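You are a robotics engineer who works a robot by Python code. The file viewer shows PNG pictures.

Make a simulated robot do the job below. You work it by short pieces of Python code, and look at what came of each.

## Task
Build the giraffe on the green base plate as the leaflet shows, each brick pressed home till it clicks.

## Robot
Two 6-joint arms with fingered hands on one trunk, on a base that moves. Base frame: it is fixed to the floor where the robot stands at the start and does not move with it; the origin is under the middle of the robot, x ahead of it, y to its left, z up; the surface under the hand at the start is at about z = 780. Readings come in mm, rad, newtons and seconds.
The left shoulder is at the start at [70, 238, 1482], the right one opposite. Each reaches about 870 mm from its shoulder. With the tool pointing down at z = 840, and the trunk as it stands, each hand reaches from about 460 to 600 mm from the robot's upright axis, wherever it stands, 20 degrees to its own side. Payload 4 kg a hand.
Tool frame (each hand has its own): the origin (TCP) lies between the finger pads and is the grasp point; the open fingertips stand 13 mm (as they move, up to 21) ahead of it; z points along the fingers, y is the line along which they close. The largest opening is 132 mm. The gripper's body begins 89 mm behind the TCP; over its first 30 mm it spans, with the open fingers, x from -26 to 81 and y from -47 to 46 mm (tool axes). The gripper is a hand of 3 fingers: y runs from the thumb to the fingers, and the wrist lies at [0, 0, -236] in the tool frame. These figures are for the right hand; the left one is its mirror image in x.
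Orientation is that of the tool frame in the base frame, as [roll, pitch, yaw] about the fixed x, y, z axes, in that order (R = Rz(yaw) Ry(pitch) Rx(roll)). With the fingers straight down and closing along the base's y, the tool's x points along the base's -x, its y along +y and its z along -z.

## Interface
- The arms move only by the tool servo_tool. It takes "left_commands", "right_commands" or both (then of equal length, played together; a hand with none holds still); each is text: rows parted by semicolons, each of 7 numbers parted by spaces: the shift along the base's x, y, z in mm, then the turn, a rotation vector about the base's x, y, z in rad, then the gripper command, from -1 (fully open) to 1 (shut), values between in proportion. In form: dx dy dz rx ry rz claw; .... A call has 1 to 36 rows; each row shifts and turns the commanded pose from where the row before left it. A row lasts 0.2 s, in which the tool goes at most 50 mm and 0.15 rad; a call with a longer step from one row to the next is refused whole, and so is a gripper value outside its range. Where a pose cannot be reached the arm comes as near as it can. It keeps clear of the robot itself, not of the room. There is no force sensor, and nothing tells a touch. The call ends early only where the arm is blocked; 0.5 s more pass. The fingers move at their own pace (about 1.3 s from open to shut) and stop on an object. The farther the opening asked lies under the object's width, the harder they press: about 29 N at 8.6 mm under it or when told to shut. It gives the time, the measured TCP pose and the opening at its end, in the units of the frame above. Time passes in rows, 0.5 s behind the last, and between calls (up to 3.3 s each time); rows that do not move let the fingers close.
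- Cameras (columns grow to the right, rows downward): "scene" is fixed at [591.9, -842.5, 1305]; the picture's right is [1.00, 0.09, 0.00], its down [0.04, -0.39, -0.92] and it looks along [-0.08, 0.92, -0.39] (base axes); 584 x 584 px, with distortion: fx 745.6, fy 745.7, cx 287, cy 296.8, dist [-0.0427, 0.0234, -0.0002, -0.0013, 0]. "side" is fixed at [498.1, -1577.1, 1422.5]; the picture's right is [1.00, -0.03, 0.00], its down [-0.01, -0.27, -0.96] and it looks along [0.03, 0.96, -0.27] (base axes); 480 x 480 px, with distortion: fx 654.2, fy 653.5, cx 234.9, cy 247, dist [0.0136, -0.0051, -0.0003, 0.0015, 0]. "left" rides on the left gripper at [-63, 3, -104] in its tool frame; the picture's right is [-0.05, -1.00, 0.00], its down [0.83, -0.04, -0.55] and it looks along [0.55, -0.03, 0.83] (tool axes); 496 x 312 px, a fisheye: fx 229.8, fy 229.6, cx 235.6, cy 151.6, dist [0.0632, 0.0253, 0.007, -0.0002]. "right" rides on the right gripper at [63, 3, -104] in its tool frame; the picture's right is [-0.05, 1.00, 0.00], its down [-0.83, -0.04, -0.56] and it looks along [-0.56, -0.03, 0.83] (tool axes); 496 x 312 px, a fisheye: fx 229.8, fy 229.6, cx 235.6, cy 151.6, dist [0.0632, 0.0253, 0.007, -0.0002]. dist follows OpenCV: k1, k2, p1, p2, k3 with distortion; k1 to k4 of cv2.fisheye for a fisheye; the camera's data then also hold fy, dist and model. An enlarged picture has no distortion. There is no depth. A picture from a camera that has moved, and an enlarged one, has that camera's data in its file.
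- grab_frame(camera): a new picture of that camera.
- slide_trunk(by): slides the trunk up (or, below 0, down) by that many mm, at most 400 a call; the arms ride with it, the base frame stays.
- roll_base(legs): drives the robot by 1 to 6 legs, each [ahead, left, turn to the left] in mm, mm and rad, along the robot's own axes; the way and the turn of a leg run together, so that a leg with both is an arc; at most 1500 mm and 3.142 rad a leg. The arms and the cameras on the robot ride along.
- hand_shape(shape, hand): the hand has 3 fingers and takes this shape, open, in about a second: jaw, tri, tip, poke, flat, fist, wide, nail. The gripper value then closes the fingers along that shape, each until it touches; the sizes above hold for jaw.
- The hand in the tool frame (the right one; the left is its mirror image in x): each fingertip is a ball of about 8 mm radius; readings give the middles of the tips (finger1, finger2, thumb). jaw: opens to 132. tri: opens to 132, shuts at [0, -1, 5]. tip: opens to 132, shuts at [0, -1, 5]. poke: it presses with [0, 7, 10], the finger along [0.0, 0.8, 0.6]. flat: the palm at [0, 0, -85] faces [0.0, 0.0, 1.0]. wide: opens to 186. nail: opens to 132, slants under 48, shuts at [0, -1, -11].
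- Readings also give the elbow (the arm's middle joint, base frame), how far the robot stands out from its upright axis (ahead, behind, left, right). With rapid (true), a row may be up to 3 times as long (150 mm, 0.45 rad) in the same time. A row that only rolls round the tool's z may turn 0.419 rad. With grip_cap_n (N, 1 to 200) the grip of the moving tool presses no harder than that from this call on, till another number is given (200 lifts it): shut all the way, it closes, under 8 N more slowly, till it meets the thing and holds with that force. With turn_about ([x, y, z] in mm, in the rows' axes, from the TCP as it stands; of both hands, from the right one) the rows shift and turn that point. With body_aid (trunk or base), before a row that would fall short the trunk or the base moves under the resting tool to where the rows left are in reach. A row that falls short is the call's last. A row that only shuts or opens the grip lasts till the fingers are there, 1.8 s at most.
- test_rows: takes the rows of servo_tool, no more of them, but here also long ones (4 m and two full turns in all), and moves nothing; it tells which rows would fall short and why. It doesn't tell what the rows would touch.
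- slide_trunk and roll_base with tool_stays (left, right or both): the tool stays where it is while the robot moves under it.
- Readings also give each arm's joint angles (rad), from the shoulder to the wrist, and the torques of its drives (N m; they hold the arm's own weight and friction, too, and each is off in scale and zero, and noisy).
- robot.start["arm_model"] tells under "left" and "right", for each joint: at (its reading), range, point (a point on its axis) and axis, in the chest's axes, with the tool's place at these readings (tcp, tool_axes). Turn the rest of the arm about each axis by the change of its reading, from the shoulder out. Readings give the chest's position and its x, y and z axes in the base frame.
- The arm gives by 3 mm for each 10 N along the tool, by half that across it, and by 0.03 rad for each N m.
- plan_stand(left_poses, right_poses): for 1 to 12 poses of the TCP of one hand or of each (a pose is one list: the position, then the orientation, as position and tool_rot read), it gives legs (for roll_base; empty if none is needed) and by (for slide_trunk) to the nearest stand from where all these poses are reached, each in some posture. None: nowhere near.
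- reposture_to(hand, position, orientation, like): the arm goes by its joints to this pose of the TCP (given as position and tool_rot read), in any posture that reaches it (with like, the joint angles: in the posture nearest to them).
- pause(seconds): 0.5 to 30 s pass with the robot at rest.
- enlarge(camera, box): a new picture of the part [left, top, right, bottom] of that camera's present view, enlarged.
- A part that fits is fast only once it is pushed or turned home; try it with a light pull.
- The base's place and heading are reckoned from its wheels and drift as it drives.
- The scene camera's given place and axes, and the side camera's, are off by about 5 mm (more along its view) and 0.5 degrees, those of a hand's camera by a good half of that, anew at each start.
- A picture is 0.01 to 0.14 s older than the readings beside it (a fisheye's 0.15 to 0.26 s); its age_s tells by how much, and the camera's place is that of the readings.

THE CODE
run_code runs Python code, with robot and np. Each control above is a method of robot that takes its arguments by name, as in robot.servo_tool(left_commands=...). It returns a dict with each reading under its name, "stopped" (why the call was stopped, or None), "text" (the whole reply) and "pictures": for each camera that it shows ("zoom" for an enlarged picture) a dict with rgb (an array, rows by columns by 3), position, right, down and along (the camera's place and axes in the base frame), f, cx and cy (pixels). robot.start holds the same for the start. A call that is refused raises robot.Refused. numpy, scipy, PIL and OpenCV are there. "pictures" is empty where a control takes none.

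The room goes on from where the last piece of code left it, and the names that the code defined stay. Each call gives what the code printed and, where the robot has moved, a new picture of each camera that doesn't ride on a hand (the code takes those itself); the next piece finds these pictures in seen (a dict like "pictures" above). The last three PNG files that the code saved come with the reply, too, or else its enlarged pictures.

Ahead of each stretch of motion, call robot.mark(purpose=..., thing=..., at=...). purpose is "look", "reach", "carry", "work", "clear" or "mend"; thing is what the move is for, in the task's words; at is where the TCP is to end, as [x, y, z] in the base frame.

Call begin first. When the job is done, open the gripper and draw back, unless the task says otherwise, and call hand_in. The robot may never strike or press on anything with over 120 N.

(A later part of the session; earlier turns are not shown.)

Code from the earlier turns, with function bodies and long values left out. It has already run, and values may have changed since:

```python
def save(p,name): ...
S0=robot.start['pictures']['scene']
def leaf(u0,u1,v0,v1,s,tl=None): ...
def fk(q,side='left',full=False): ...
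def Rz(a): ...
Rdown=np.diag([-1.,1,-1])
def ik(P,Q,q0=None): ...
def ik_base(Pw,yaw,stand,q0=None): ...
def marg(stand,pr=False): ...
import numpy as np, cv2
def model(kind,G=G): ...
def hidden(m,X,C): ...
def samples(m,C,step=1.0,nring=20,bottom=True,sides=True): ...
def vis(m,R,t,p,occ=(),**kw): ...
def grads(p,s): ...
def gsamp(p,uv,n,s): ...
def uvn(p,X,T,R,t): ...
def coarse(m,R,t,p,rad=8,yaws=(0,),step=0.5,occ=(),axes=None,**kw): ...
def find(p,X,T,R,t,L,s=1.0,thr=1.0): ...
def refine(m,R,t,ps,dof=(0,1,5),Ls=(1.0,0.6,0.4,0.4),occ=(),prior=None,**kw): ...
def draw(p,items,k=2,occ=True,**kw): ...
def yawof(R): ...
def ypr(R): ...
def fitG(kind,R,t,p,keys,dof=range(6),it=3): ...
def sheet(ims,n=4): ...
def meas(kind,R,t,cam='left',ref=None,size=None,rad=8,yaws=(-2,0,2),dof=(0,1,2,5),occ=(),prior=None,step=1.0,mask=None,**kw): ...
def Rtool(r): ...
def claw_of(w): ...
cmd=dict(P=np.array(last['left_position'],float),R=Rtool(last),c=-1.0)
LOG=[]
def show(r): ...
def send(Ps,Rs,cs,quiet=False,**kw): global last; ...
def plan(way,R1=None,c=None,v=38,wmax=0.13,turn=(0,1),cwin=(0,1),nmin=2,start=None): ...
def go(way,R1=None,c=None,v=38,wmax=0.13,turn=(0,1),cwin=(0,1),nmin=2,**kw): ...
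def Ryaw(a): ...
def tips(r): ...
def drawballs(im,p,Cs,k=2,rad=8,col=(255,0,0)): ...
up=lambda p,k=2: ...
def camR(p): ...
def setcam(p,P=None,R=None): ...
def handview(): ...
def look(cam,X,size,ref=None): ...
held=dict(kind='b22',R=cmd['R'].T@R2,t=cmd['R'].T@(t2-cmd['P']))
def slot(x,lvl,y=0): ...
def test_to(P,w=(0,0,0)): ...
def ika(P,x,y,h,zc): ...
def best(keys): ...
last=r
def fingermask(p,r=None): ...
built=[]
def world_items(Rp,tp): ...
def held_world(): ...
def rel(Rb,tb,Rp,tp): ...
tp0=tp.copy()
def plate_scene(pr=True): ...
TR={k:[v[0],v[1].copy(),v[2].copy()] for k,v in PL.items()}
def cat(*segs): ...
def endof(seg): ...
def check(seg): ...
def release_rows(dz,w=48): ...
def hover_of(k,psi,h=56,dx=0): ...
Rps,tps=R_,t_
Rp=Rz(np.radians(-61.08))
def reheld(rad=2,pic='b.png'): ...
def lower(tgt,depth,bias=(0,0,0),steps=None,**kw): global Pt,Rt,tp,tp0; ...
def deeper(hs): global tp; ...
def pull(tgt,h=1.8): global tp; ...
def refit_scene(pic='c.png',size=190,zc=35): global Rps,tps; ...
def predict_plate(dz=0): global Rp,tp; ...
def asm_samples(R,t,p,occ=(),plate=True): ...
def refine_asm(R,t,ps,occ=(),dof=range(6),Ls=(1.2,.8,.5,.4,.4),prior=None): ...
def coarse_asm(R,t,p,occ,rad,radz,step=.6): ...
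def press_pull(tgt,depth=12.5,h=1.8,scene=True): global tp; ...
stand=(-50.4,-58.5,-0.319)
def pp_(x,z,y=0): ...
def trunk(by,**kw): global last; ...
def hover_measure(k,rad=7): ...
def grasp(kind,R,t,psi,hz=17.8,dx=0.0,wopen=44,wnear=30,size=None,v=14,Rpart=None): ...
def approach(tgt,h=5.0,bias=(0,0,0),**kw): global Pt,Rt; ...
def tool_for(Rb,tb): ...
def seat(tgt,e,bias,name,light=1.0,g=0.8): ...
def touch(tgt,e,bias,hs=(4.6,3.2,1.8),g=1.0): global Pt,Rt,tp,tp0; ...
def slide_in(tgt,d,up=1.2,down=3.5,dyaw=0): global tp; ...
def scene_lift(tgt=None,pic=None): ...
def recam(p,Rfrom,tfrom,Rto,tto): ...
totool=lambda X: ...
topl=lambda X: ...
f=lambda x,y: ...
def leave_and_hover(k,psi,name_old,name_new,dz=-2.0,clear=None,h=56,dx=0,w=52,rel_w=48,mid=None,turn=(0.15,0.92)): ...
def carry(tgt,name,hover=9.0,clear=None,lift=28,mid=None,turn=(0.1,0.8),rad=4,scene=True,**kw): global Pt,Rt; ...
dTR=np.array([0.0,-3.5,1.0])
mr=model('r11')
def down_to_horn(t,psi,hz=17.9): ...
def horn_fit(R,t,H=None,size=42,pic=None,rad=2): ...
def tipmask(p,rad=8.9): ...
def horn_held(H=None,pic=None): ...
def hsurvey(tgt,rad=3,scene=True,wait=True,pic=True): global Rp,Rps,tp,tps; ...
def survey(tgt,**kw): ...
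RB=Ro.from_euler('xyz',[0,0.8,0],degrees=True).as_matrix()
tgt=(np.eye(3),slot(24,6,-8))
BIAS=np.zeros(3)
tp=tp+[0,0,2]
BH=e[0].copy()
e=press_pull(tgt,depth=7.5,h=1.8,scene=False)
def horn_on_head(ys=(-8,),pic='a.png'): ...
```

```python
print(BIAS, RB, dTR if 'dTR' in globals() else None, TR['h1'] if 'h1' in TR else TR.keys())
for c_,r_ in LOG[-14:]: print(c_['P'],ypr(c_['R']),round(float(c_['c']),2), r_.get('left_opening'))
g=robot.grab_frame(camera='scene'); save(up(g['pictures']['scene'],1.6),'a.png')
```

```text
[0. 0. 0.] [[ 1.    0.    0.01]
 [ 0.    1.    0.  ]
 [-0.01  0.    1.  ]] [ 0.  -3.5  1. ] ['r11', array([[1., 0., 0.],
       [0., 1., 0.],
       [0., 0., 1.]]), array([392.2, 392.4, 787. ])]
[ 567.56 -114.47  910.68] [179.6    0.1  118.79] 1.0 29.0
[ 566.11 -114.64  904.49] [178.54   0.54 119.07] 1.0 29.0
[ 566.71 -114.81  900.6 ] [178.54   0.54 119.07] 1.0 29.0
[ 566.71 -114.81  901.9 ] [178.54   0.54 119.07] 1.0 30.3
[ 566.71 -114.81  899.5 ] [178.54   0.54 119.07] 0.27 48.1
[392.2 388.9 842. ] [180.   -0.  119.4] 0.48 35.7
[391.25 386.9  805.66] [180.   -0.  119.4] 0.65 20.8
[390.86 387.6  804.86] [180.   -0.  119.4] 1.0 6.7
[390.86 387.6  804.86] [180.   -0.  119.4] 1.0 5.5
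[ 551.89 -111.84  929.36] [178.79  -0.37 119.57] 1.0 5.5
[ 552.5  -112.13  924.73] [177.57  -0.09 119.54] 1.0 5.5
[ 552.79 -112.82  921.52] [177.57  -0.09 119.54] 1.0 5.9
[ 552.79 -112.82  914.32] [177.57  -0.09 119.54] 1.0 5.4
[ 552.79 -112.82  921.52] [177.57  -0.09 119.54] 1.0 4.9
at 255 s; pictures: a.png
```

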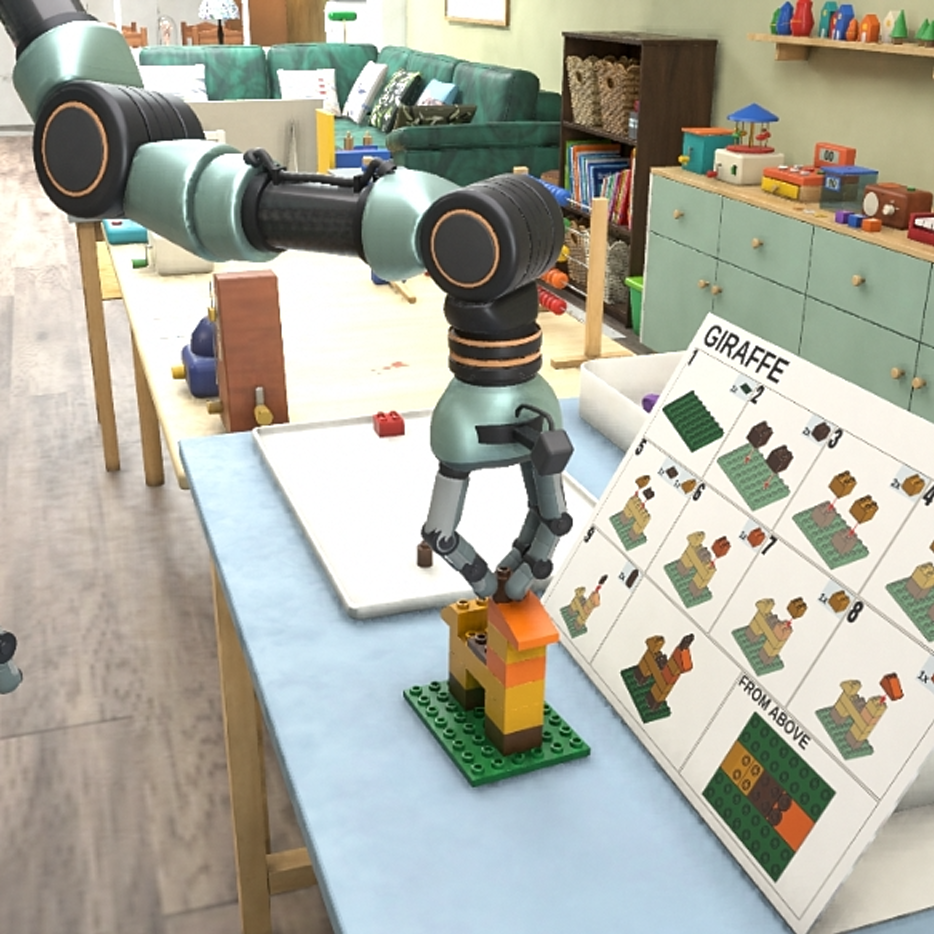

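```python
z1=robot.enlarge(camera='scene',box=[340,335,450,455])['pictures']['zoom']['rgb']
z2=robot.enlarge(camera='scene',box=[425,415,545,560])['pictures']['zoom']['rgb']
print(z1.shape,z2.shape)
save(z1,'a.png'); save(z2,'b.png')
print(Rdown)
```

```text
(584, 584, 3) (584, 584, 3)
[[-1.  0.  0.]
 [ 0.  1.  0.]
 [ 0.  0. -1.]]
at 255 s; pictures: a.png, b.png
```

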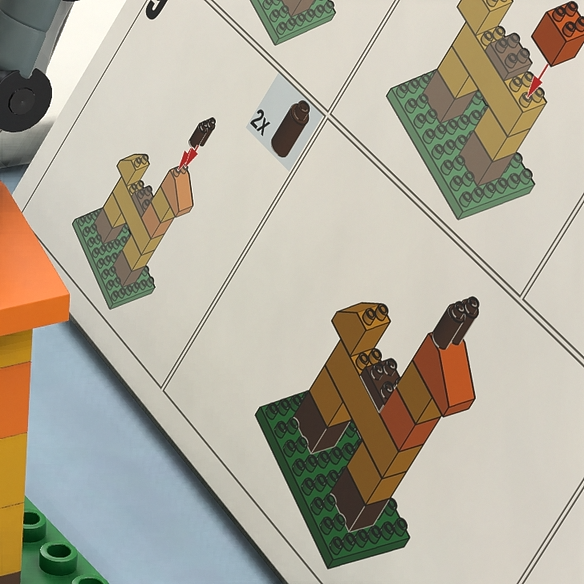

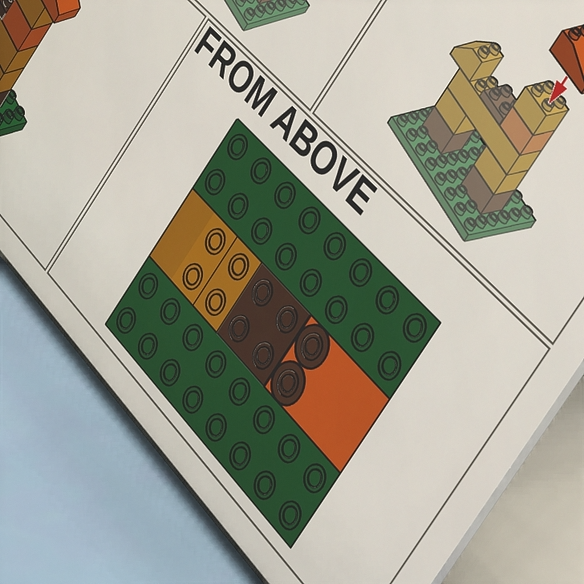

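```python
built.append(('r11',np.eye(3),slot(24,6,-8)))
psi2=yawof(Rp)+np.radians(65); print(np.degrees(psi2))
res=leave_and_hover('h2',psi2,'first horn','second horn',dz=-1.5,clear=962,h=54,dx=0,w=36,rel_w=34,mid=[[495,62,925]],turn=(0.15,0.9))
if res is not None:
    R_h2,t_h2=res
    ps=refit_scene(pic='c.png',zc=60,size=220); predict_plate(-1.4); print(tp,ypr(Rp)); horn_on_head(ys=(-8,),pic='b.png')
```

```text
4.937495237259498
[11, 8, 9, 15, 27, 43, 51, 58, 68, 82, 98, 116, 122, 122, 121]
t 256.1 stop None P [553.6, -112.0, 920.8] ypr [  2.1    0.11 -60.19] open 34.5 | meas-cmd [0.81 0.82 0.78] [-0.14  0.3   0.26] | chest z 1428.1
t 260.2 stop None P [463.8, 162.6, 842.5] ypr [0.09 0.06 4.85] open 35.9 | meas-cmd [0.36 0.01 0.5 ] [ 0.09  0.06 -0.09] | chest z 1429.4
[0.026, 0.36, 0.0, 1.464, 0.361, -1.497, 1.939]
h2 [466.13 164.97 787.65] [ 2.69 -1.12  0.65] [0. 0. 0.] {'n': 144, 'inl': 0.62, 'med': 0.51, 'sd': array([0.06, 0.01, 0.15])}
scene plate [549.25 -80.91 774.7 ] [ -0.51  -0.12 -60.76] 0.89
    b22 [-32.     0.     6.25] dx,dz [-0.03  0.52] 0.94
    b22 [32.    0.    6.25] dx,dz [0.06 0.41] 0.91
    b22 [-32.     0.    25.45] dx,dz [0.02 0.41] 0.87
    b22 [32.    0.   25.45] dx,dz [0.1  0.31] 0.88
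    b26 [ 0.    0.   44.65] dx,dz [0.09 0.16] 0.84
    s22 [-48.     0.    63.85] dx,dz [0.04 0.5 ] 0.84
    p22 [ 0.    0.   63.85] dx,dz [0.26 0.39] 0.88
    b22 [32.    0.   63.85] dx,dz [0.23 0.59] 0.88
    b22 [32.    0.   83.05] dx,dz [0.1  0.59] 0.92
    s23 [ 40.     0.   102.25] dx,dz [0.28 0.53] 0.83
    r11 [ 24.    -8.   121.45] dx,dz [0.37 0.32] 0.69
[549.81 -86.37 781.7 ] [  0.     0.   -60.68]
head moved [0.38 0.02 0.26] [-0.25 -0.62 -0.07] 0.83
horn -8 dx,dz [ 0.07 -0.28] 0.78
at 261 s; pictures: scene, side, a.png, c.png, b.png
```

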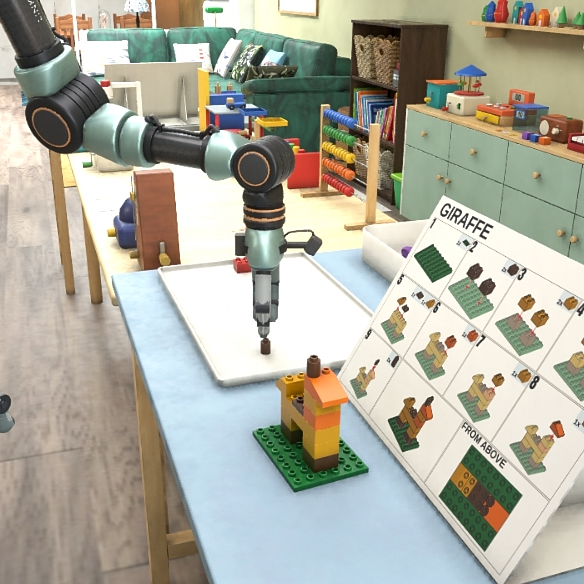

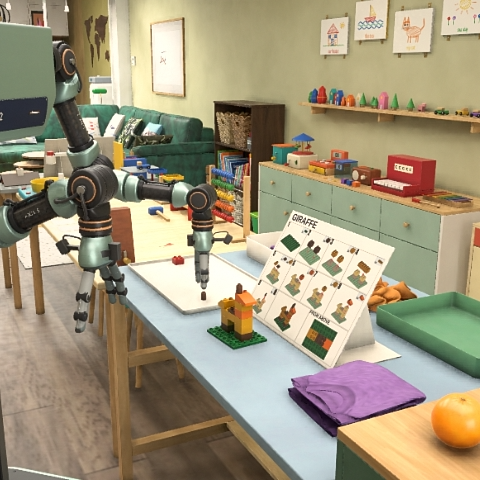

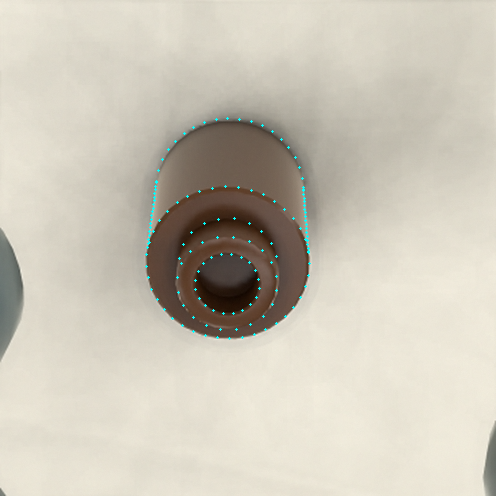

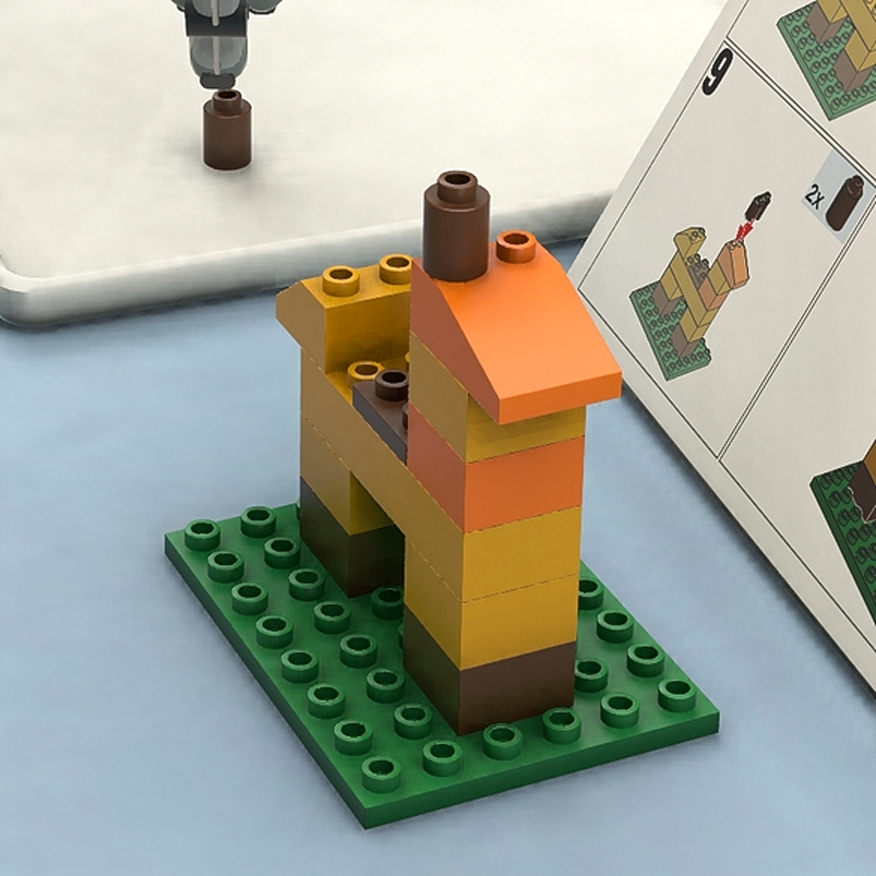

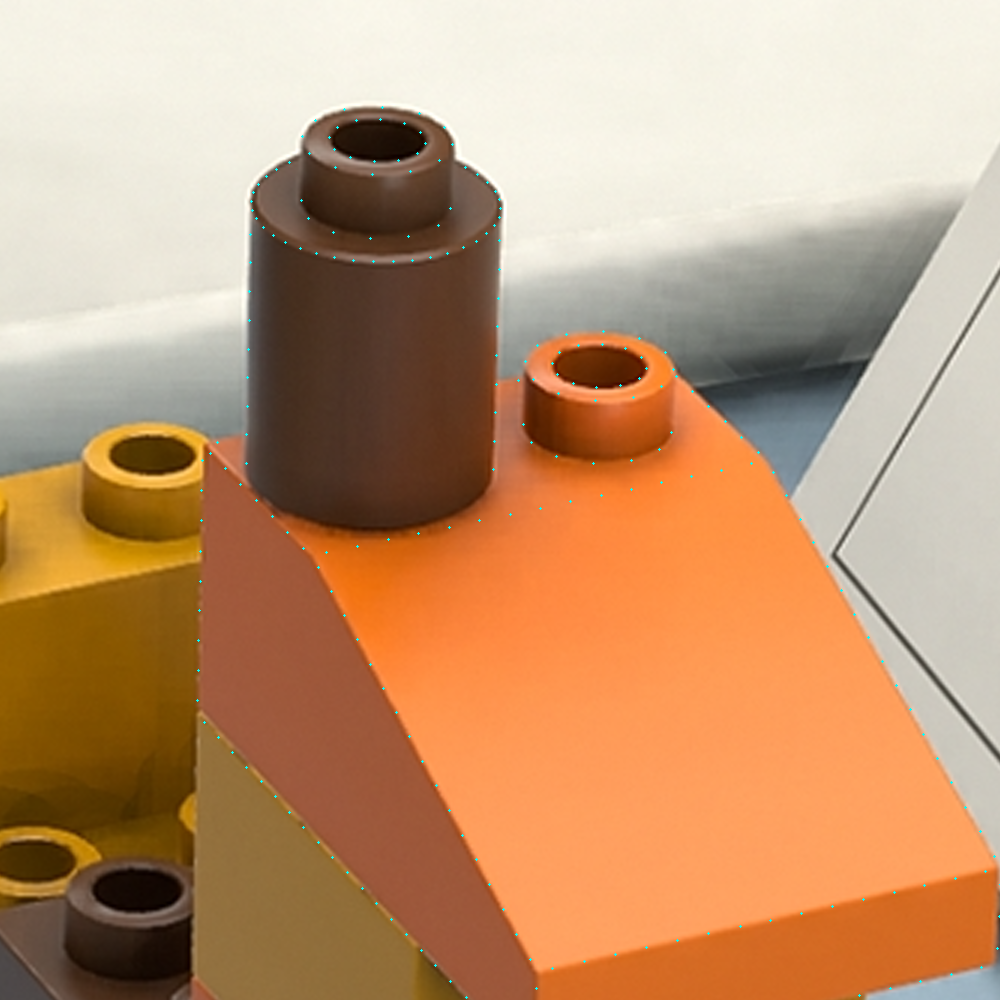

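```python
t2=down_to_horn(t_h2,psi2)
print(t2, t2-t_h2)
```

```text
t 262.0 stop None P [467.7, 162.0, 804.8] ypr [0.09 0.06 4.85] open 25.4 | meas-cmd [ 1.38 -0.78 -0.75] [ 0.09  0.06 -0.09] | chest z 1429.5
[[-12.4, 19.6, 4.9], [12.2, 21.6, 5.5], [-0.3, -19.2, 5.0]]
in tool [-0.38  2.17 18.17] {'n': 145, 'inl': 0.68, 'med': 0.42, 'sd': array([0.08, 0.01, 0.14])}
[466.51 164.98 787.38] [ 0.38  0.01 -0.27]
at 262 s; pictures: scene, side, a.png
```

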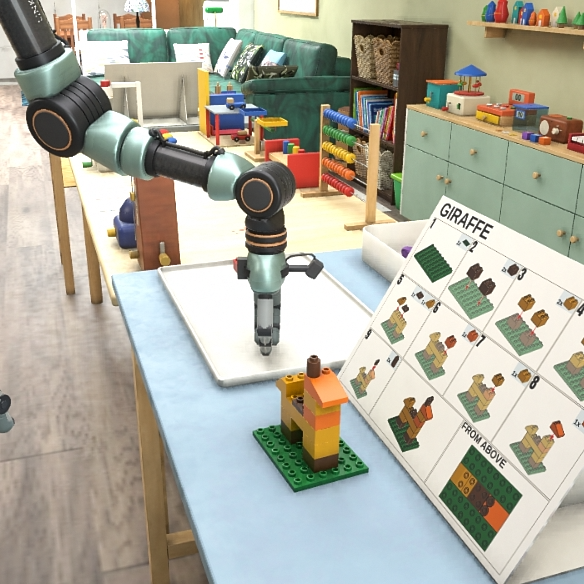

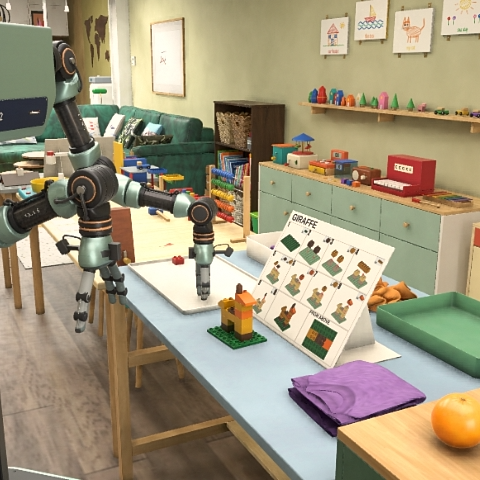

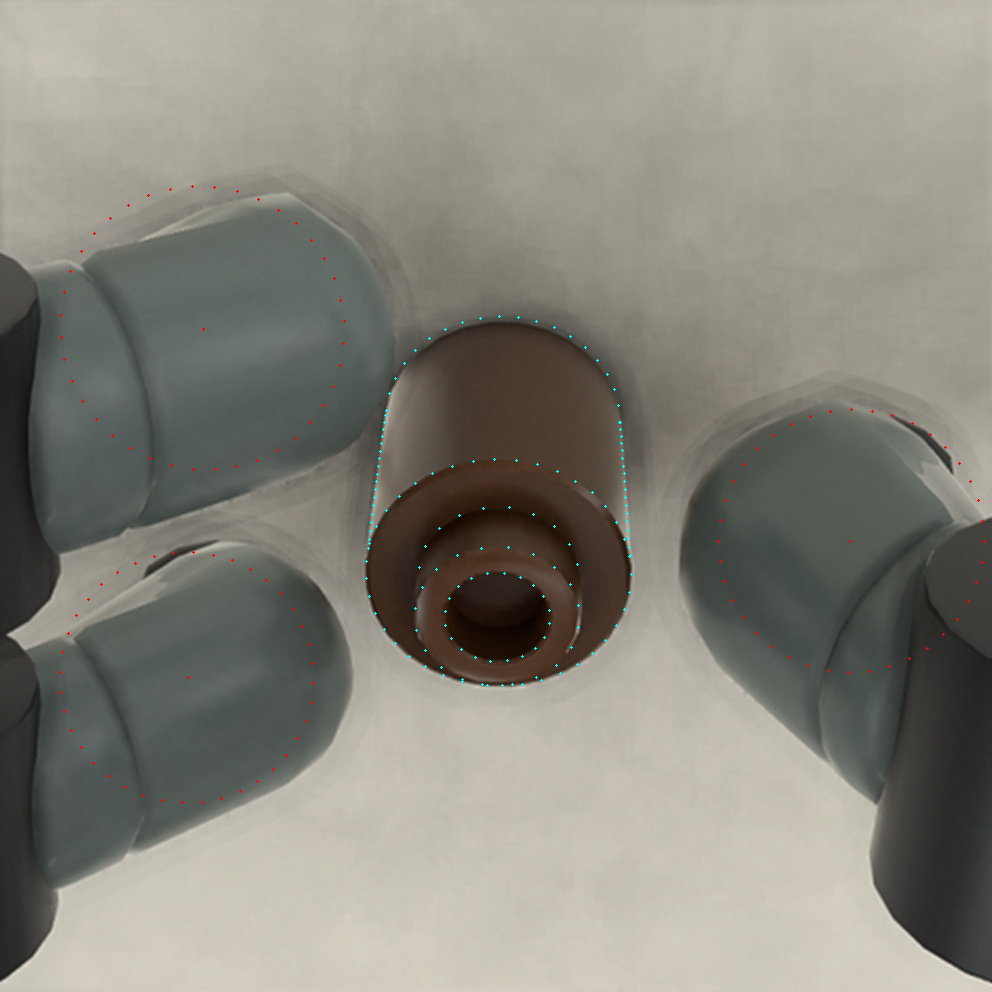

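```python
P_=cmd['P']+cmd['R']@np.array([0.1,-0.5,0.7])
r=send([P_,P_],[cmd['R']]*2,[cmd['c'],1.0],grip_cap_n=6); print(r['left_fingertips'])
r=send([P_],[cmd['R']],[1.0],grip_cap_n=12); print(r['left_fingertips'])
robot.pause(seconds=0.5)
held.update(kind='r11',spin=np.radians(-65),R=Rdown.T@Rz(np.radians(-65)),t=totool(t2))
p,i=horn_held(pic='a.png'); print(held,i)
Rb,tb=held_world(); print('horn frame',ypr(Rb),tb)
# where the first horn will stand relative to the fingers
p=look('left',tb+[0,0,12],70,handview())
save(draw(p,[(mr,Rb,tb),(mr,Rb,tb+Rb@[0,-16,0])],nring=48),'b.png')
RB0=RB.copy(); RB=Rz(np.radians(65))@RB0@Rz(np.radians(-65))
tgt=(np.eye(3),slot(24,6,8)); Pt_,Rt_=tool_for(Rp@tgt[0],tp+Rp@tgt[1]); print(Pt_,ypr(Rt_@Rdown.T))
```

```text
t 264.1 stop None P [467.6, 162.0, 804.7] ypr [0.09 0.06 4.85] open 4.6 | meas-cmd [ 1.34 -0.27 -0.15] [ 0.09  0.06 -0.09] | chest z 1429.4
[[-11.6, 7.8, 4.4], [11.9, 13.7, 4.4], [-0.1, -11.2, 4.1]]
t 264.8 stop None P [467.6, 162.1, 804.6] ypr [0.09 0.06 4.85] open 4.5 | meas-cmd [ 1.34 -0.17 -0.25] [ 0.09  0.06 -0.09] | chest z 1429.4
[[-12.0, 3.6, 4.3], [11.4, 13.6, 4.5], [-1.0, -10.0, 4.6]]
{'kind': 'r11', 'R': array([[-0.42, -0.91,  0.01],
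       [-0.91,  0.42,  0.04],
       [-0.04,  0.  , -1.  ]]), 't': array([ 0.57,  4.19, 17.93]), 'spin': np.float64(-1.1344640137963142)} {'n': 195, 'inl': 0.61, 'med': 0.5, 'sd': array([0.16, 0.04, 0.17, 0.1 , 0.2 ])}
horn frame [ -0.28  -2.38 -60.06] [465.34 166.39 786.93]
[ 569.96 -108.18  920.87] [2.27 1.55 4.34]
at 265 s; pictures: scene, side, a.png, b.png
```

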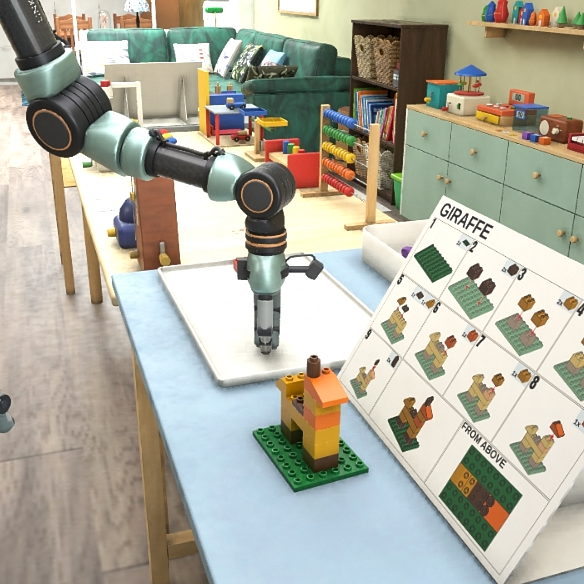

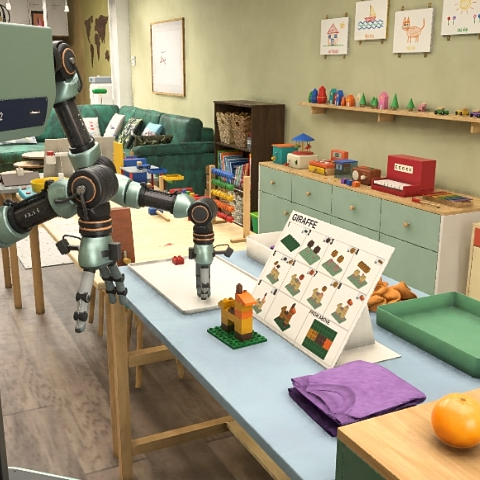

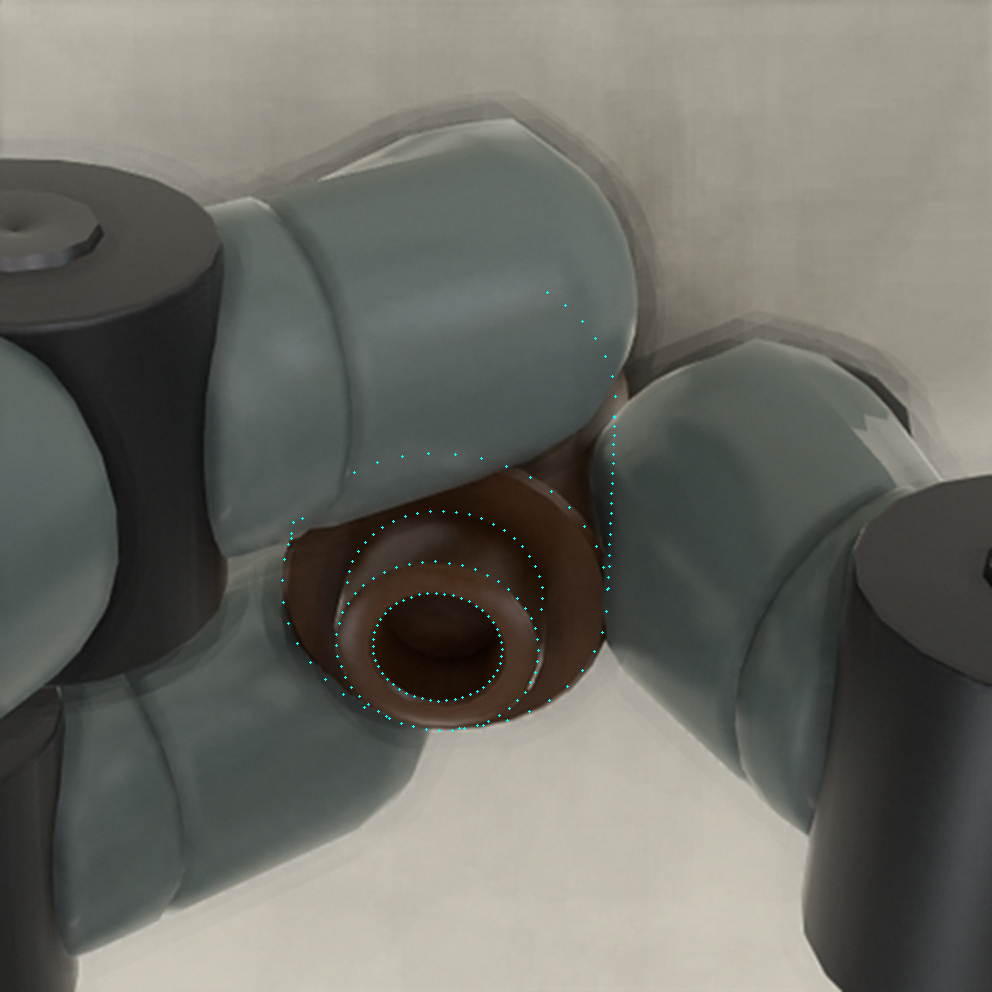

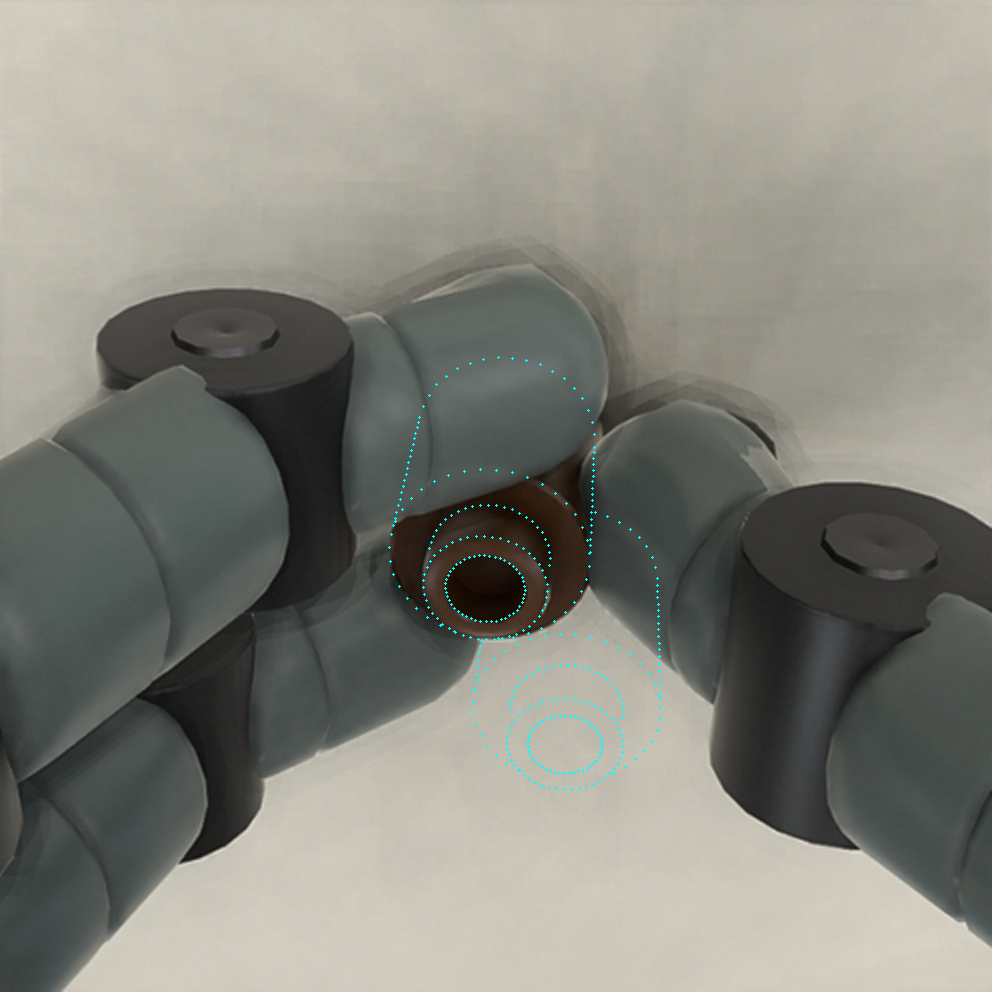

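```python
for c_,r_ in LOG[-14:]: print(c_['P'],round(float(c_['c']),2), r_.get('left_opening'), r_['left_fingertips'])
tips=np.array(last['left_fingertips'])
c=held['t'][:2]+[0.6,0]
for a in range(45,86,5):
    d=16*np.array([np.sin(np.radians(a)),-np.cos(np.radians(a))])
    print(a,[round(float(np.linalg.norm(c+d-t_[:2])-15.75),2) for t_ in tips])
print([round(float(np.linalg.norm(c-t_[:2])-15.75),2) for t_ in tips])
ps=look('scene',np.array([466,171,792.]),70,S0); save(up(ps,1.5),'a.png')
ps=look('side',np.array([466,171,800.]),140,S0) if 'side' in S0 else None
```

```text
[392.2 388.9 842. ] 0.48 35.7 [[-12.4, 26.6, 4.9], [12.3, 25.0, 5.1], [0.4, -26.3, 3.6]]
[391.25 386.9  805.66] 0.65 20.8 [[-12.0, 14.8, 4.3], [11.7, 15.7, 3.5], [0.2, -14.2, 1.5]]
[390.86 387.6  804.86] 1.0 6.7 [[-12.3, 9.2, 5.2], [11.6, 11.4, 5.1], [-0.1, -12.0, 3.9]]
[390.86 387.6  804.86] 1.0 5.5 [[-12.1, 8.2, 5.3], [11.6, 11.4, 5.1], [-0.2, -10.9, 4.4]]
[ 551.89 -111.84  929.36] 1.0 5.5 [[-12.0, 8.0, 5.4], [11.8, 11.2, 4.6], [-0.2, -10.9, 4.4]]
[ 552.5  -112.13  924.73] 1.0 5.5 [[-12.0, 8.0, 5.4], [11.8, 11.2, 4.6], [-0.2, -10.9, 4.4]]
[ 552.79 -112.82  921.52] 1.0 5.9 [[-12.0, 8.0, 5.4], [11.8, 11.2, 4.6], [-0.2, -10.9, 4.4]]
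[ 552.79 -112.82  914.32] 1.0 5.4 [[-12.0, 8.0, 5.4], [11.8, 11.2, 4.6], [0.0, -10.9, 2.4]]
[ 552.79 -112.82  921.52] 1.0 4.9 [[-12.0, 8.0, 5.4], [11.8, 11.2, 4.6], [0.0, -10.9, 2.4]]
[ 552.79 -112.82  920.02] 0.48 34.5 [[-12.0, 26.0, 5.7], [12.1, 24.6, 5.2], [0.0, -26.3, 4.0]]
[463.44 162.59 842.  ] 0.45 35.9 [[-12.0, 26.0, 5.7], [11.4, 26.1, 4.8], [0.0, -27.7, 4.2]]
[466.32 162.78 805.55] 0.65 25.4 [[-12.4, 19.6, 4.9], [12.2, 21.6, 5.5], [-0.3, -19.2, 5.0]]
[466.26 162.27 804.85] 1.0 4.6 [[-11.6, 7.8, 4.4], [11.9, 13.7, 4.4], [-0.1, -11.2, 4.1]]
[466.26 162.27 804.85] 1.0 4.5 [[-12.0, 3.6, 4.3], [11.4, 13.6, 4.5], [-1.0, -10.0, 4.6]]
45 [10.98, 5.0, -1.97]
50 [11.46, 4.05, -0.81]
55 [11.89, 3.06, 0.32]
60 [12.27, 2.04, 1.43]
65 [12.6, 0.98, 2.5]
70 [12.87, -0.11, 3.53]
75 [13.09, -1.23, 4.53]
80 [13.26, -2.37, 5.5]
85 [13.37, -3.53, 6.42]
[-2.57, -1.85, -1.4]
at 265 s; pictures: a.png
```

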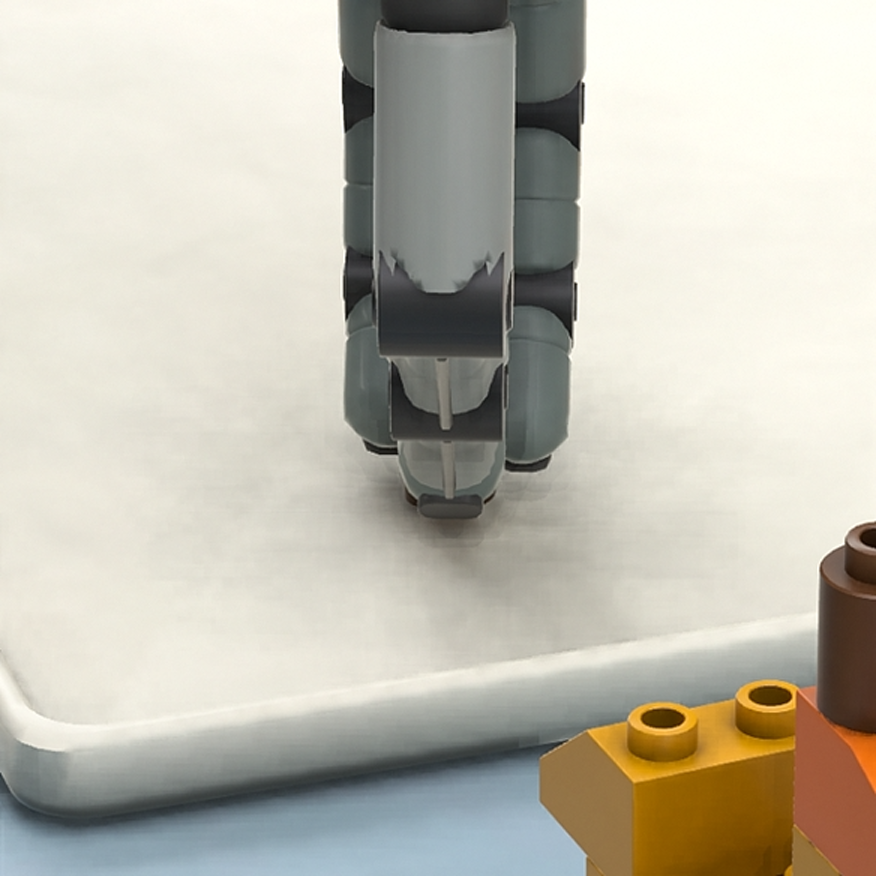

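```python
A=np.radians(62); held['spin']=-A; p,i=horn_held(); print(held['t'],held['R'][:,2])
RB=Rz(A)@RB0@Rz(-A)
BIAS=Rz(A)@np.array([-0.67,-0.21,0])+[0,2.5,0]; print(BIAS)
Pt,Rt=tool_for(Rp@tgt[0],tp+Rp@(tgt[1]+BIAS)); print(Pt,ypr(Rt@Rdown.T))
for z in (915,925,935,945,955,965):
    print(z,[int(ika(np.r_[Pt[:2],z],*stand,zc)[0]) for zc in (1400,1415,1429,1445,1460)])
P0=cmd['P']
way=[P0+[0,-2,30],[490,62,905],[530,-35,953],np.r_[Pt[:2]+[-5,12],955],np.r_[Pt[:2],946],Pt+[0,0,10]]
s=plan(way,Rt,turn=(0.1,0.8),v=42,wmax=.145)
for p_ in s[0]: print(p_,int(ika(p_,*stand,1429)[0]))
print(send(*s,test=True)['text'])
```

```text
[ 0.69  4.29 18.23] [ 0.02  0.04 -1.  ]
[-0.13  1.81  0.  ]
[ 571.39 -107.3   921.19] [2.08 1.67 1.34]
915 [31, 29, 22, 15, 8]
925 [29, 32, 27, 20, 13]
935 [27, 30, 31, 24, 17]
945 [25, 28, 31, 29, 22]
955 [24, 26, 29, 32, 26]
965 [22, 24, 27, 30, 31]
[466.26 161.88 817.61] 101
[466.27 160.04 836.24] 114
[468.26 149.15 855.03] 124
[474.17 122.69 874.04] 116
[483.22  86.22 892.44] 96
[493.18  51.99 911.1 ] 80
[505.25  19.41 931.94] 66
[519.4  -12.98 948.21] 52
[534.68 -43.65 953.48] 40
[552.65 -71.77 954.63] 34
[565.91 -94.3  955.  ] 31
[ 571.39 -107.3   943.59] 31
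[ 571.39 -107.3   931.19] 30
every row is in reach
left fingertips at the last pose, as now bent (base frame): [[584.0, -102.0, 928.0], [559.0, -94.0, 928.0], [572.0, -117.0, 928.0]]
at 265 s; pictures: scene, side, 752_zoom.png
```

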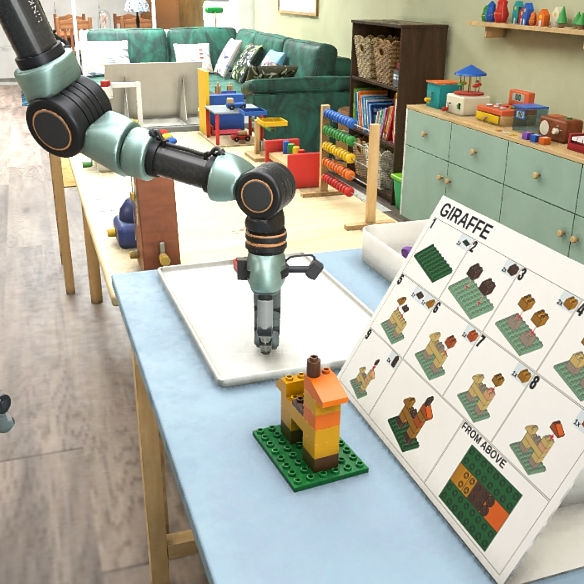

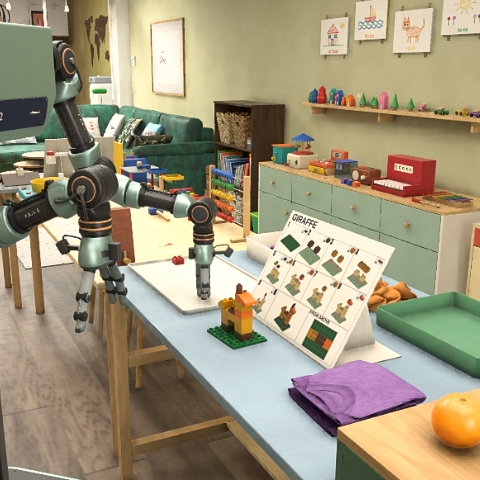

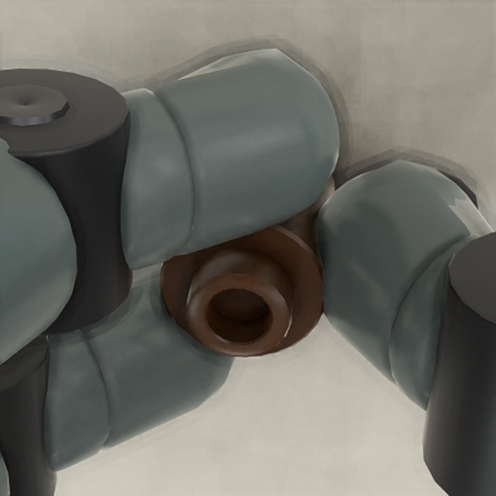

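```python
way=[P0+[0,-2,30],[490,62,905],[530,-35,953],np.r_[Pt[:2]+[-2,9],954],np.r_[Pt[:2],947],Pt+[0,0,14]]
s=plan(way,Rt,turn=(0.1,0.8),v=39,wmax=.145)
for p_ in s[0][-4:]: print(p_)
robot.mark(purpose='carry',thing='second horn',at=list(Pt))
r=send(*s); print(r['left_joint torques'],r['left_fingertips'])
e=survey(tgt,rad=4,scene=False)
ps=look('scene',tps+Rps@[24,0,135],100,S0); save(up(ps,1.5),'b.png')
```

```text
[556.75 -74.41 953.84]
[568.03 -94.32 953.99]
[ 571.39 -107.3   946.01]
[ 571.39 -107.3   935.19]
t 268.5 stop None P [574.0, -109.2, 936.5] ypr [1.92 1.66 1.58] open 5.0 | meas-cmd [ 2.61 -1.9   1.31] [-0.16 -0.02  0.25] | chest z 1429.7
[14.33, -3.25, -0.46, 7.19, -0.04, 0.05, 0.0] [[-12.4, 5.8, 4.5], [12.2, 12.8, 4.9], [0.6, -8.3, 3.3]]
hand: err [ 2.14  0.66 16.54] axis tilt [0.89 1.7 ] | plate [550.14 -83.68 779.9 ] [ -0.06   0.09 -60.68] 0.83 | in tool [ 0.03  4.33 17.53] 0.52
at 269 s; pictures: scene, side, a.png, b.png
```

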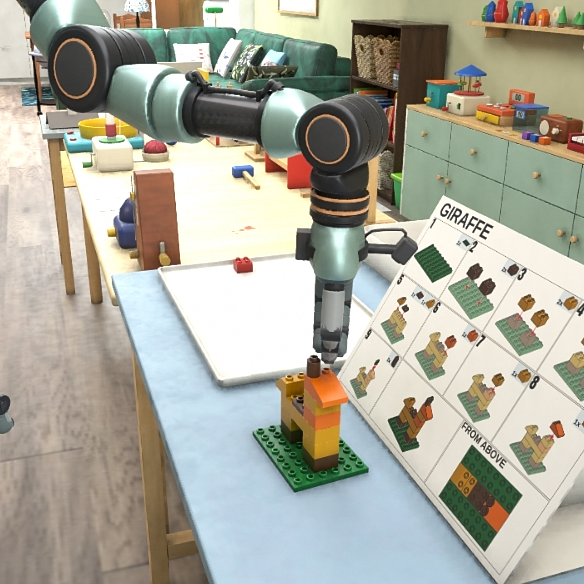

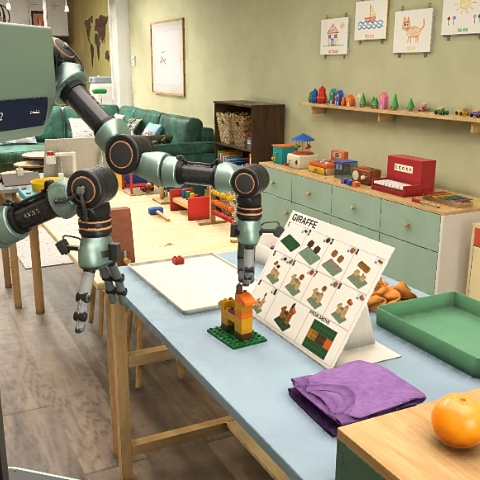

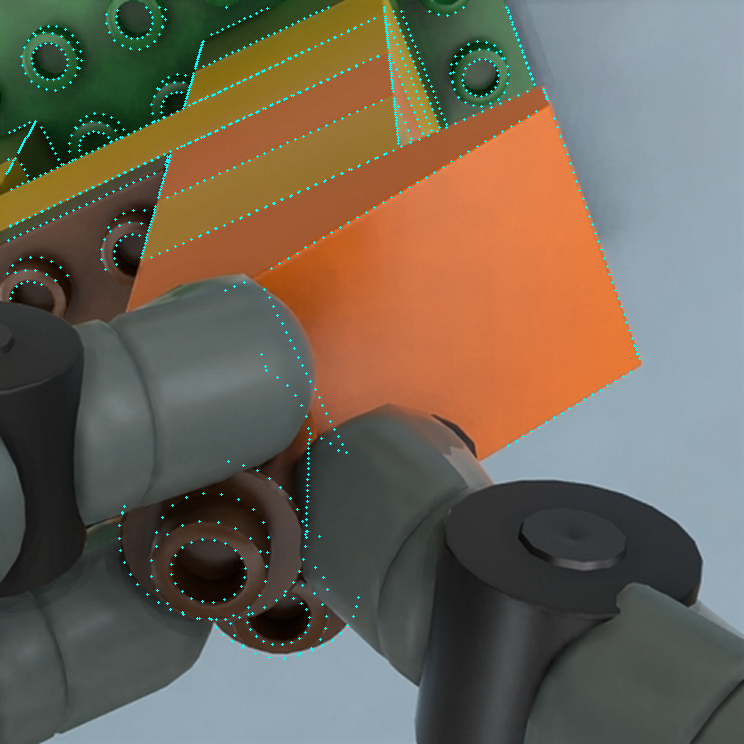

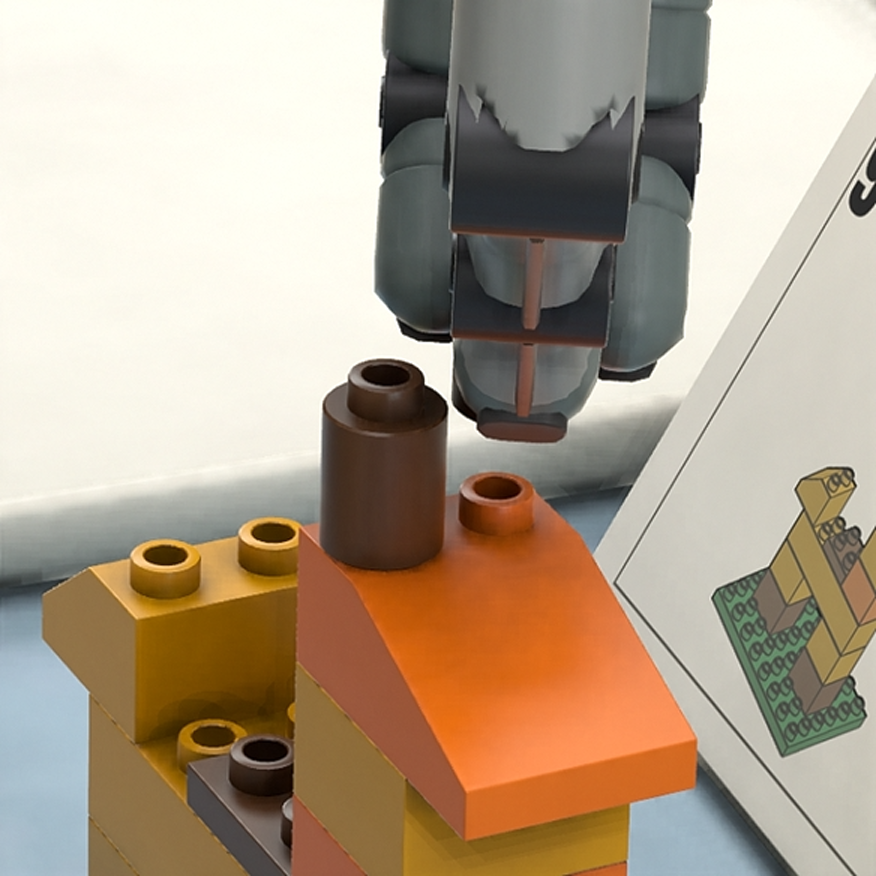

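```python
def scene_check(e,pic='b.png',size=70):
    ps=look('scene',tps+Rps@(tgt[1]+[0,-4,6]),size,S0); m_,Rh_,th_=world_items(Rps,tps)[9]
    Rh2,th2,i=refine(m_,Rh_,th_,ps,dof=(0,2),occ=[(mr,Rps,tps+Rps@slot(24,6,-8))],Ls=(1.5,1,.6,.4)); tps_=tps+th2-th_
    R1,t1,i1=refine(mr,Rps,tps_+Rps@slot(24,6,-8),ps,dof=(0,2),Ls=(.6,.4),occ=[(m_,Rh2,th2)],nring=32)
    print('head moved',th2-th_,i['inl'],'horn1',t1-(tps_+Rps@slot(24,6,-8)))
    R2=Rps@e[1]; t2_=tps_+Rps@(tgt[1]+e[0])
    im=draw(ps,[(mr,R2,t2_),(mr,R1,t1),(m_,Rh2,th2)],k=3,nring=16,step=1.5); c=im.shape[0]//2; save(im[c-500:c+500,c-500:c+500],pic)
    print('px per mm',3*ps['f']/np.linalg.norm(t2_-np.array(ps['position'])))
scene_check(e)
p,i=horn_held(pic='a.png'); print(held['t'],held['R'][:,2],i)
```

```text
head moved [0.33 0.   0.48] 0.79 horn1 [ 0.1   0.   -0.38]
px per mm 15.974329036009067
[ 0.34  4.37 17.69] [-0.01  0.03 -1.  ] {'n': 196, 'inl': 0.59, 'med': 0.59, 'sd': array([0.16, 0.04, 0.16, 0.1 , 0.22])}
at 269 s; pictures: b.png, a.png
```

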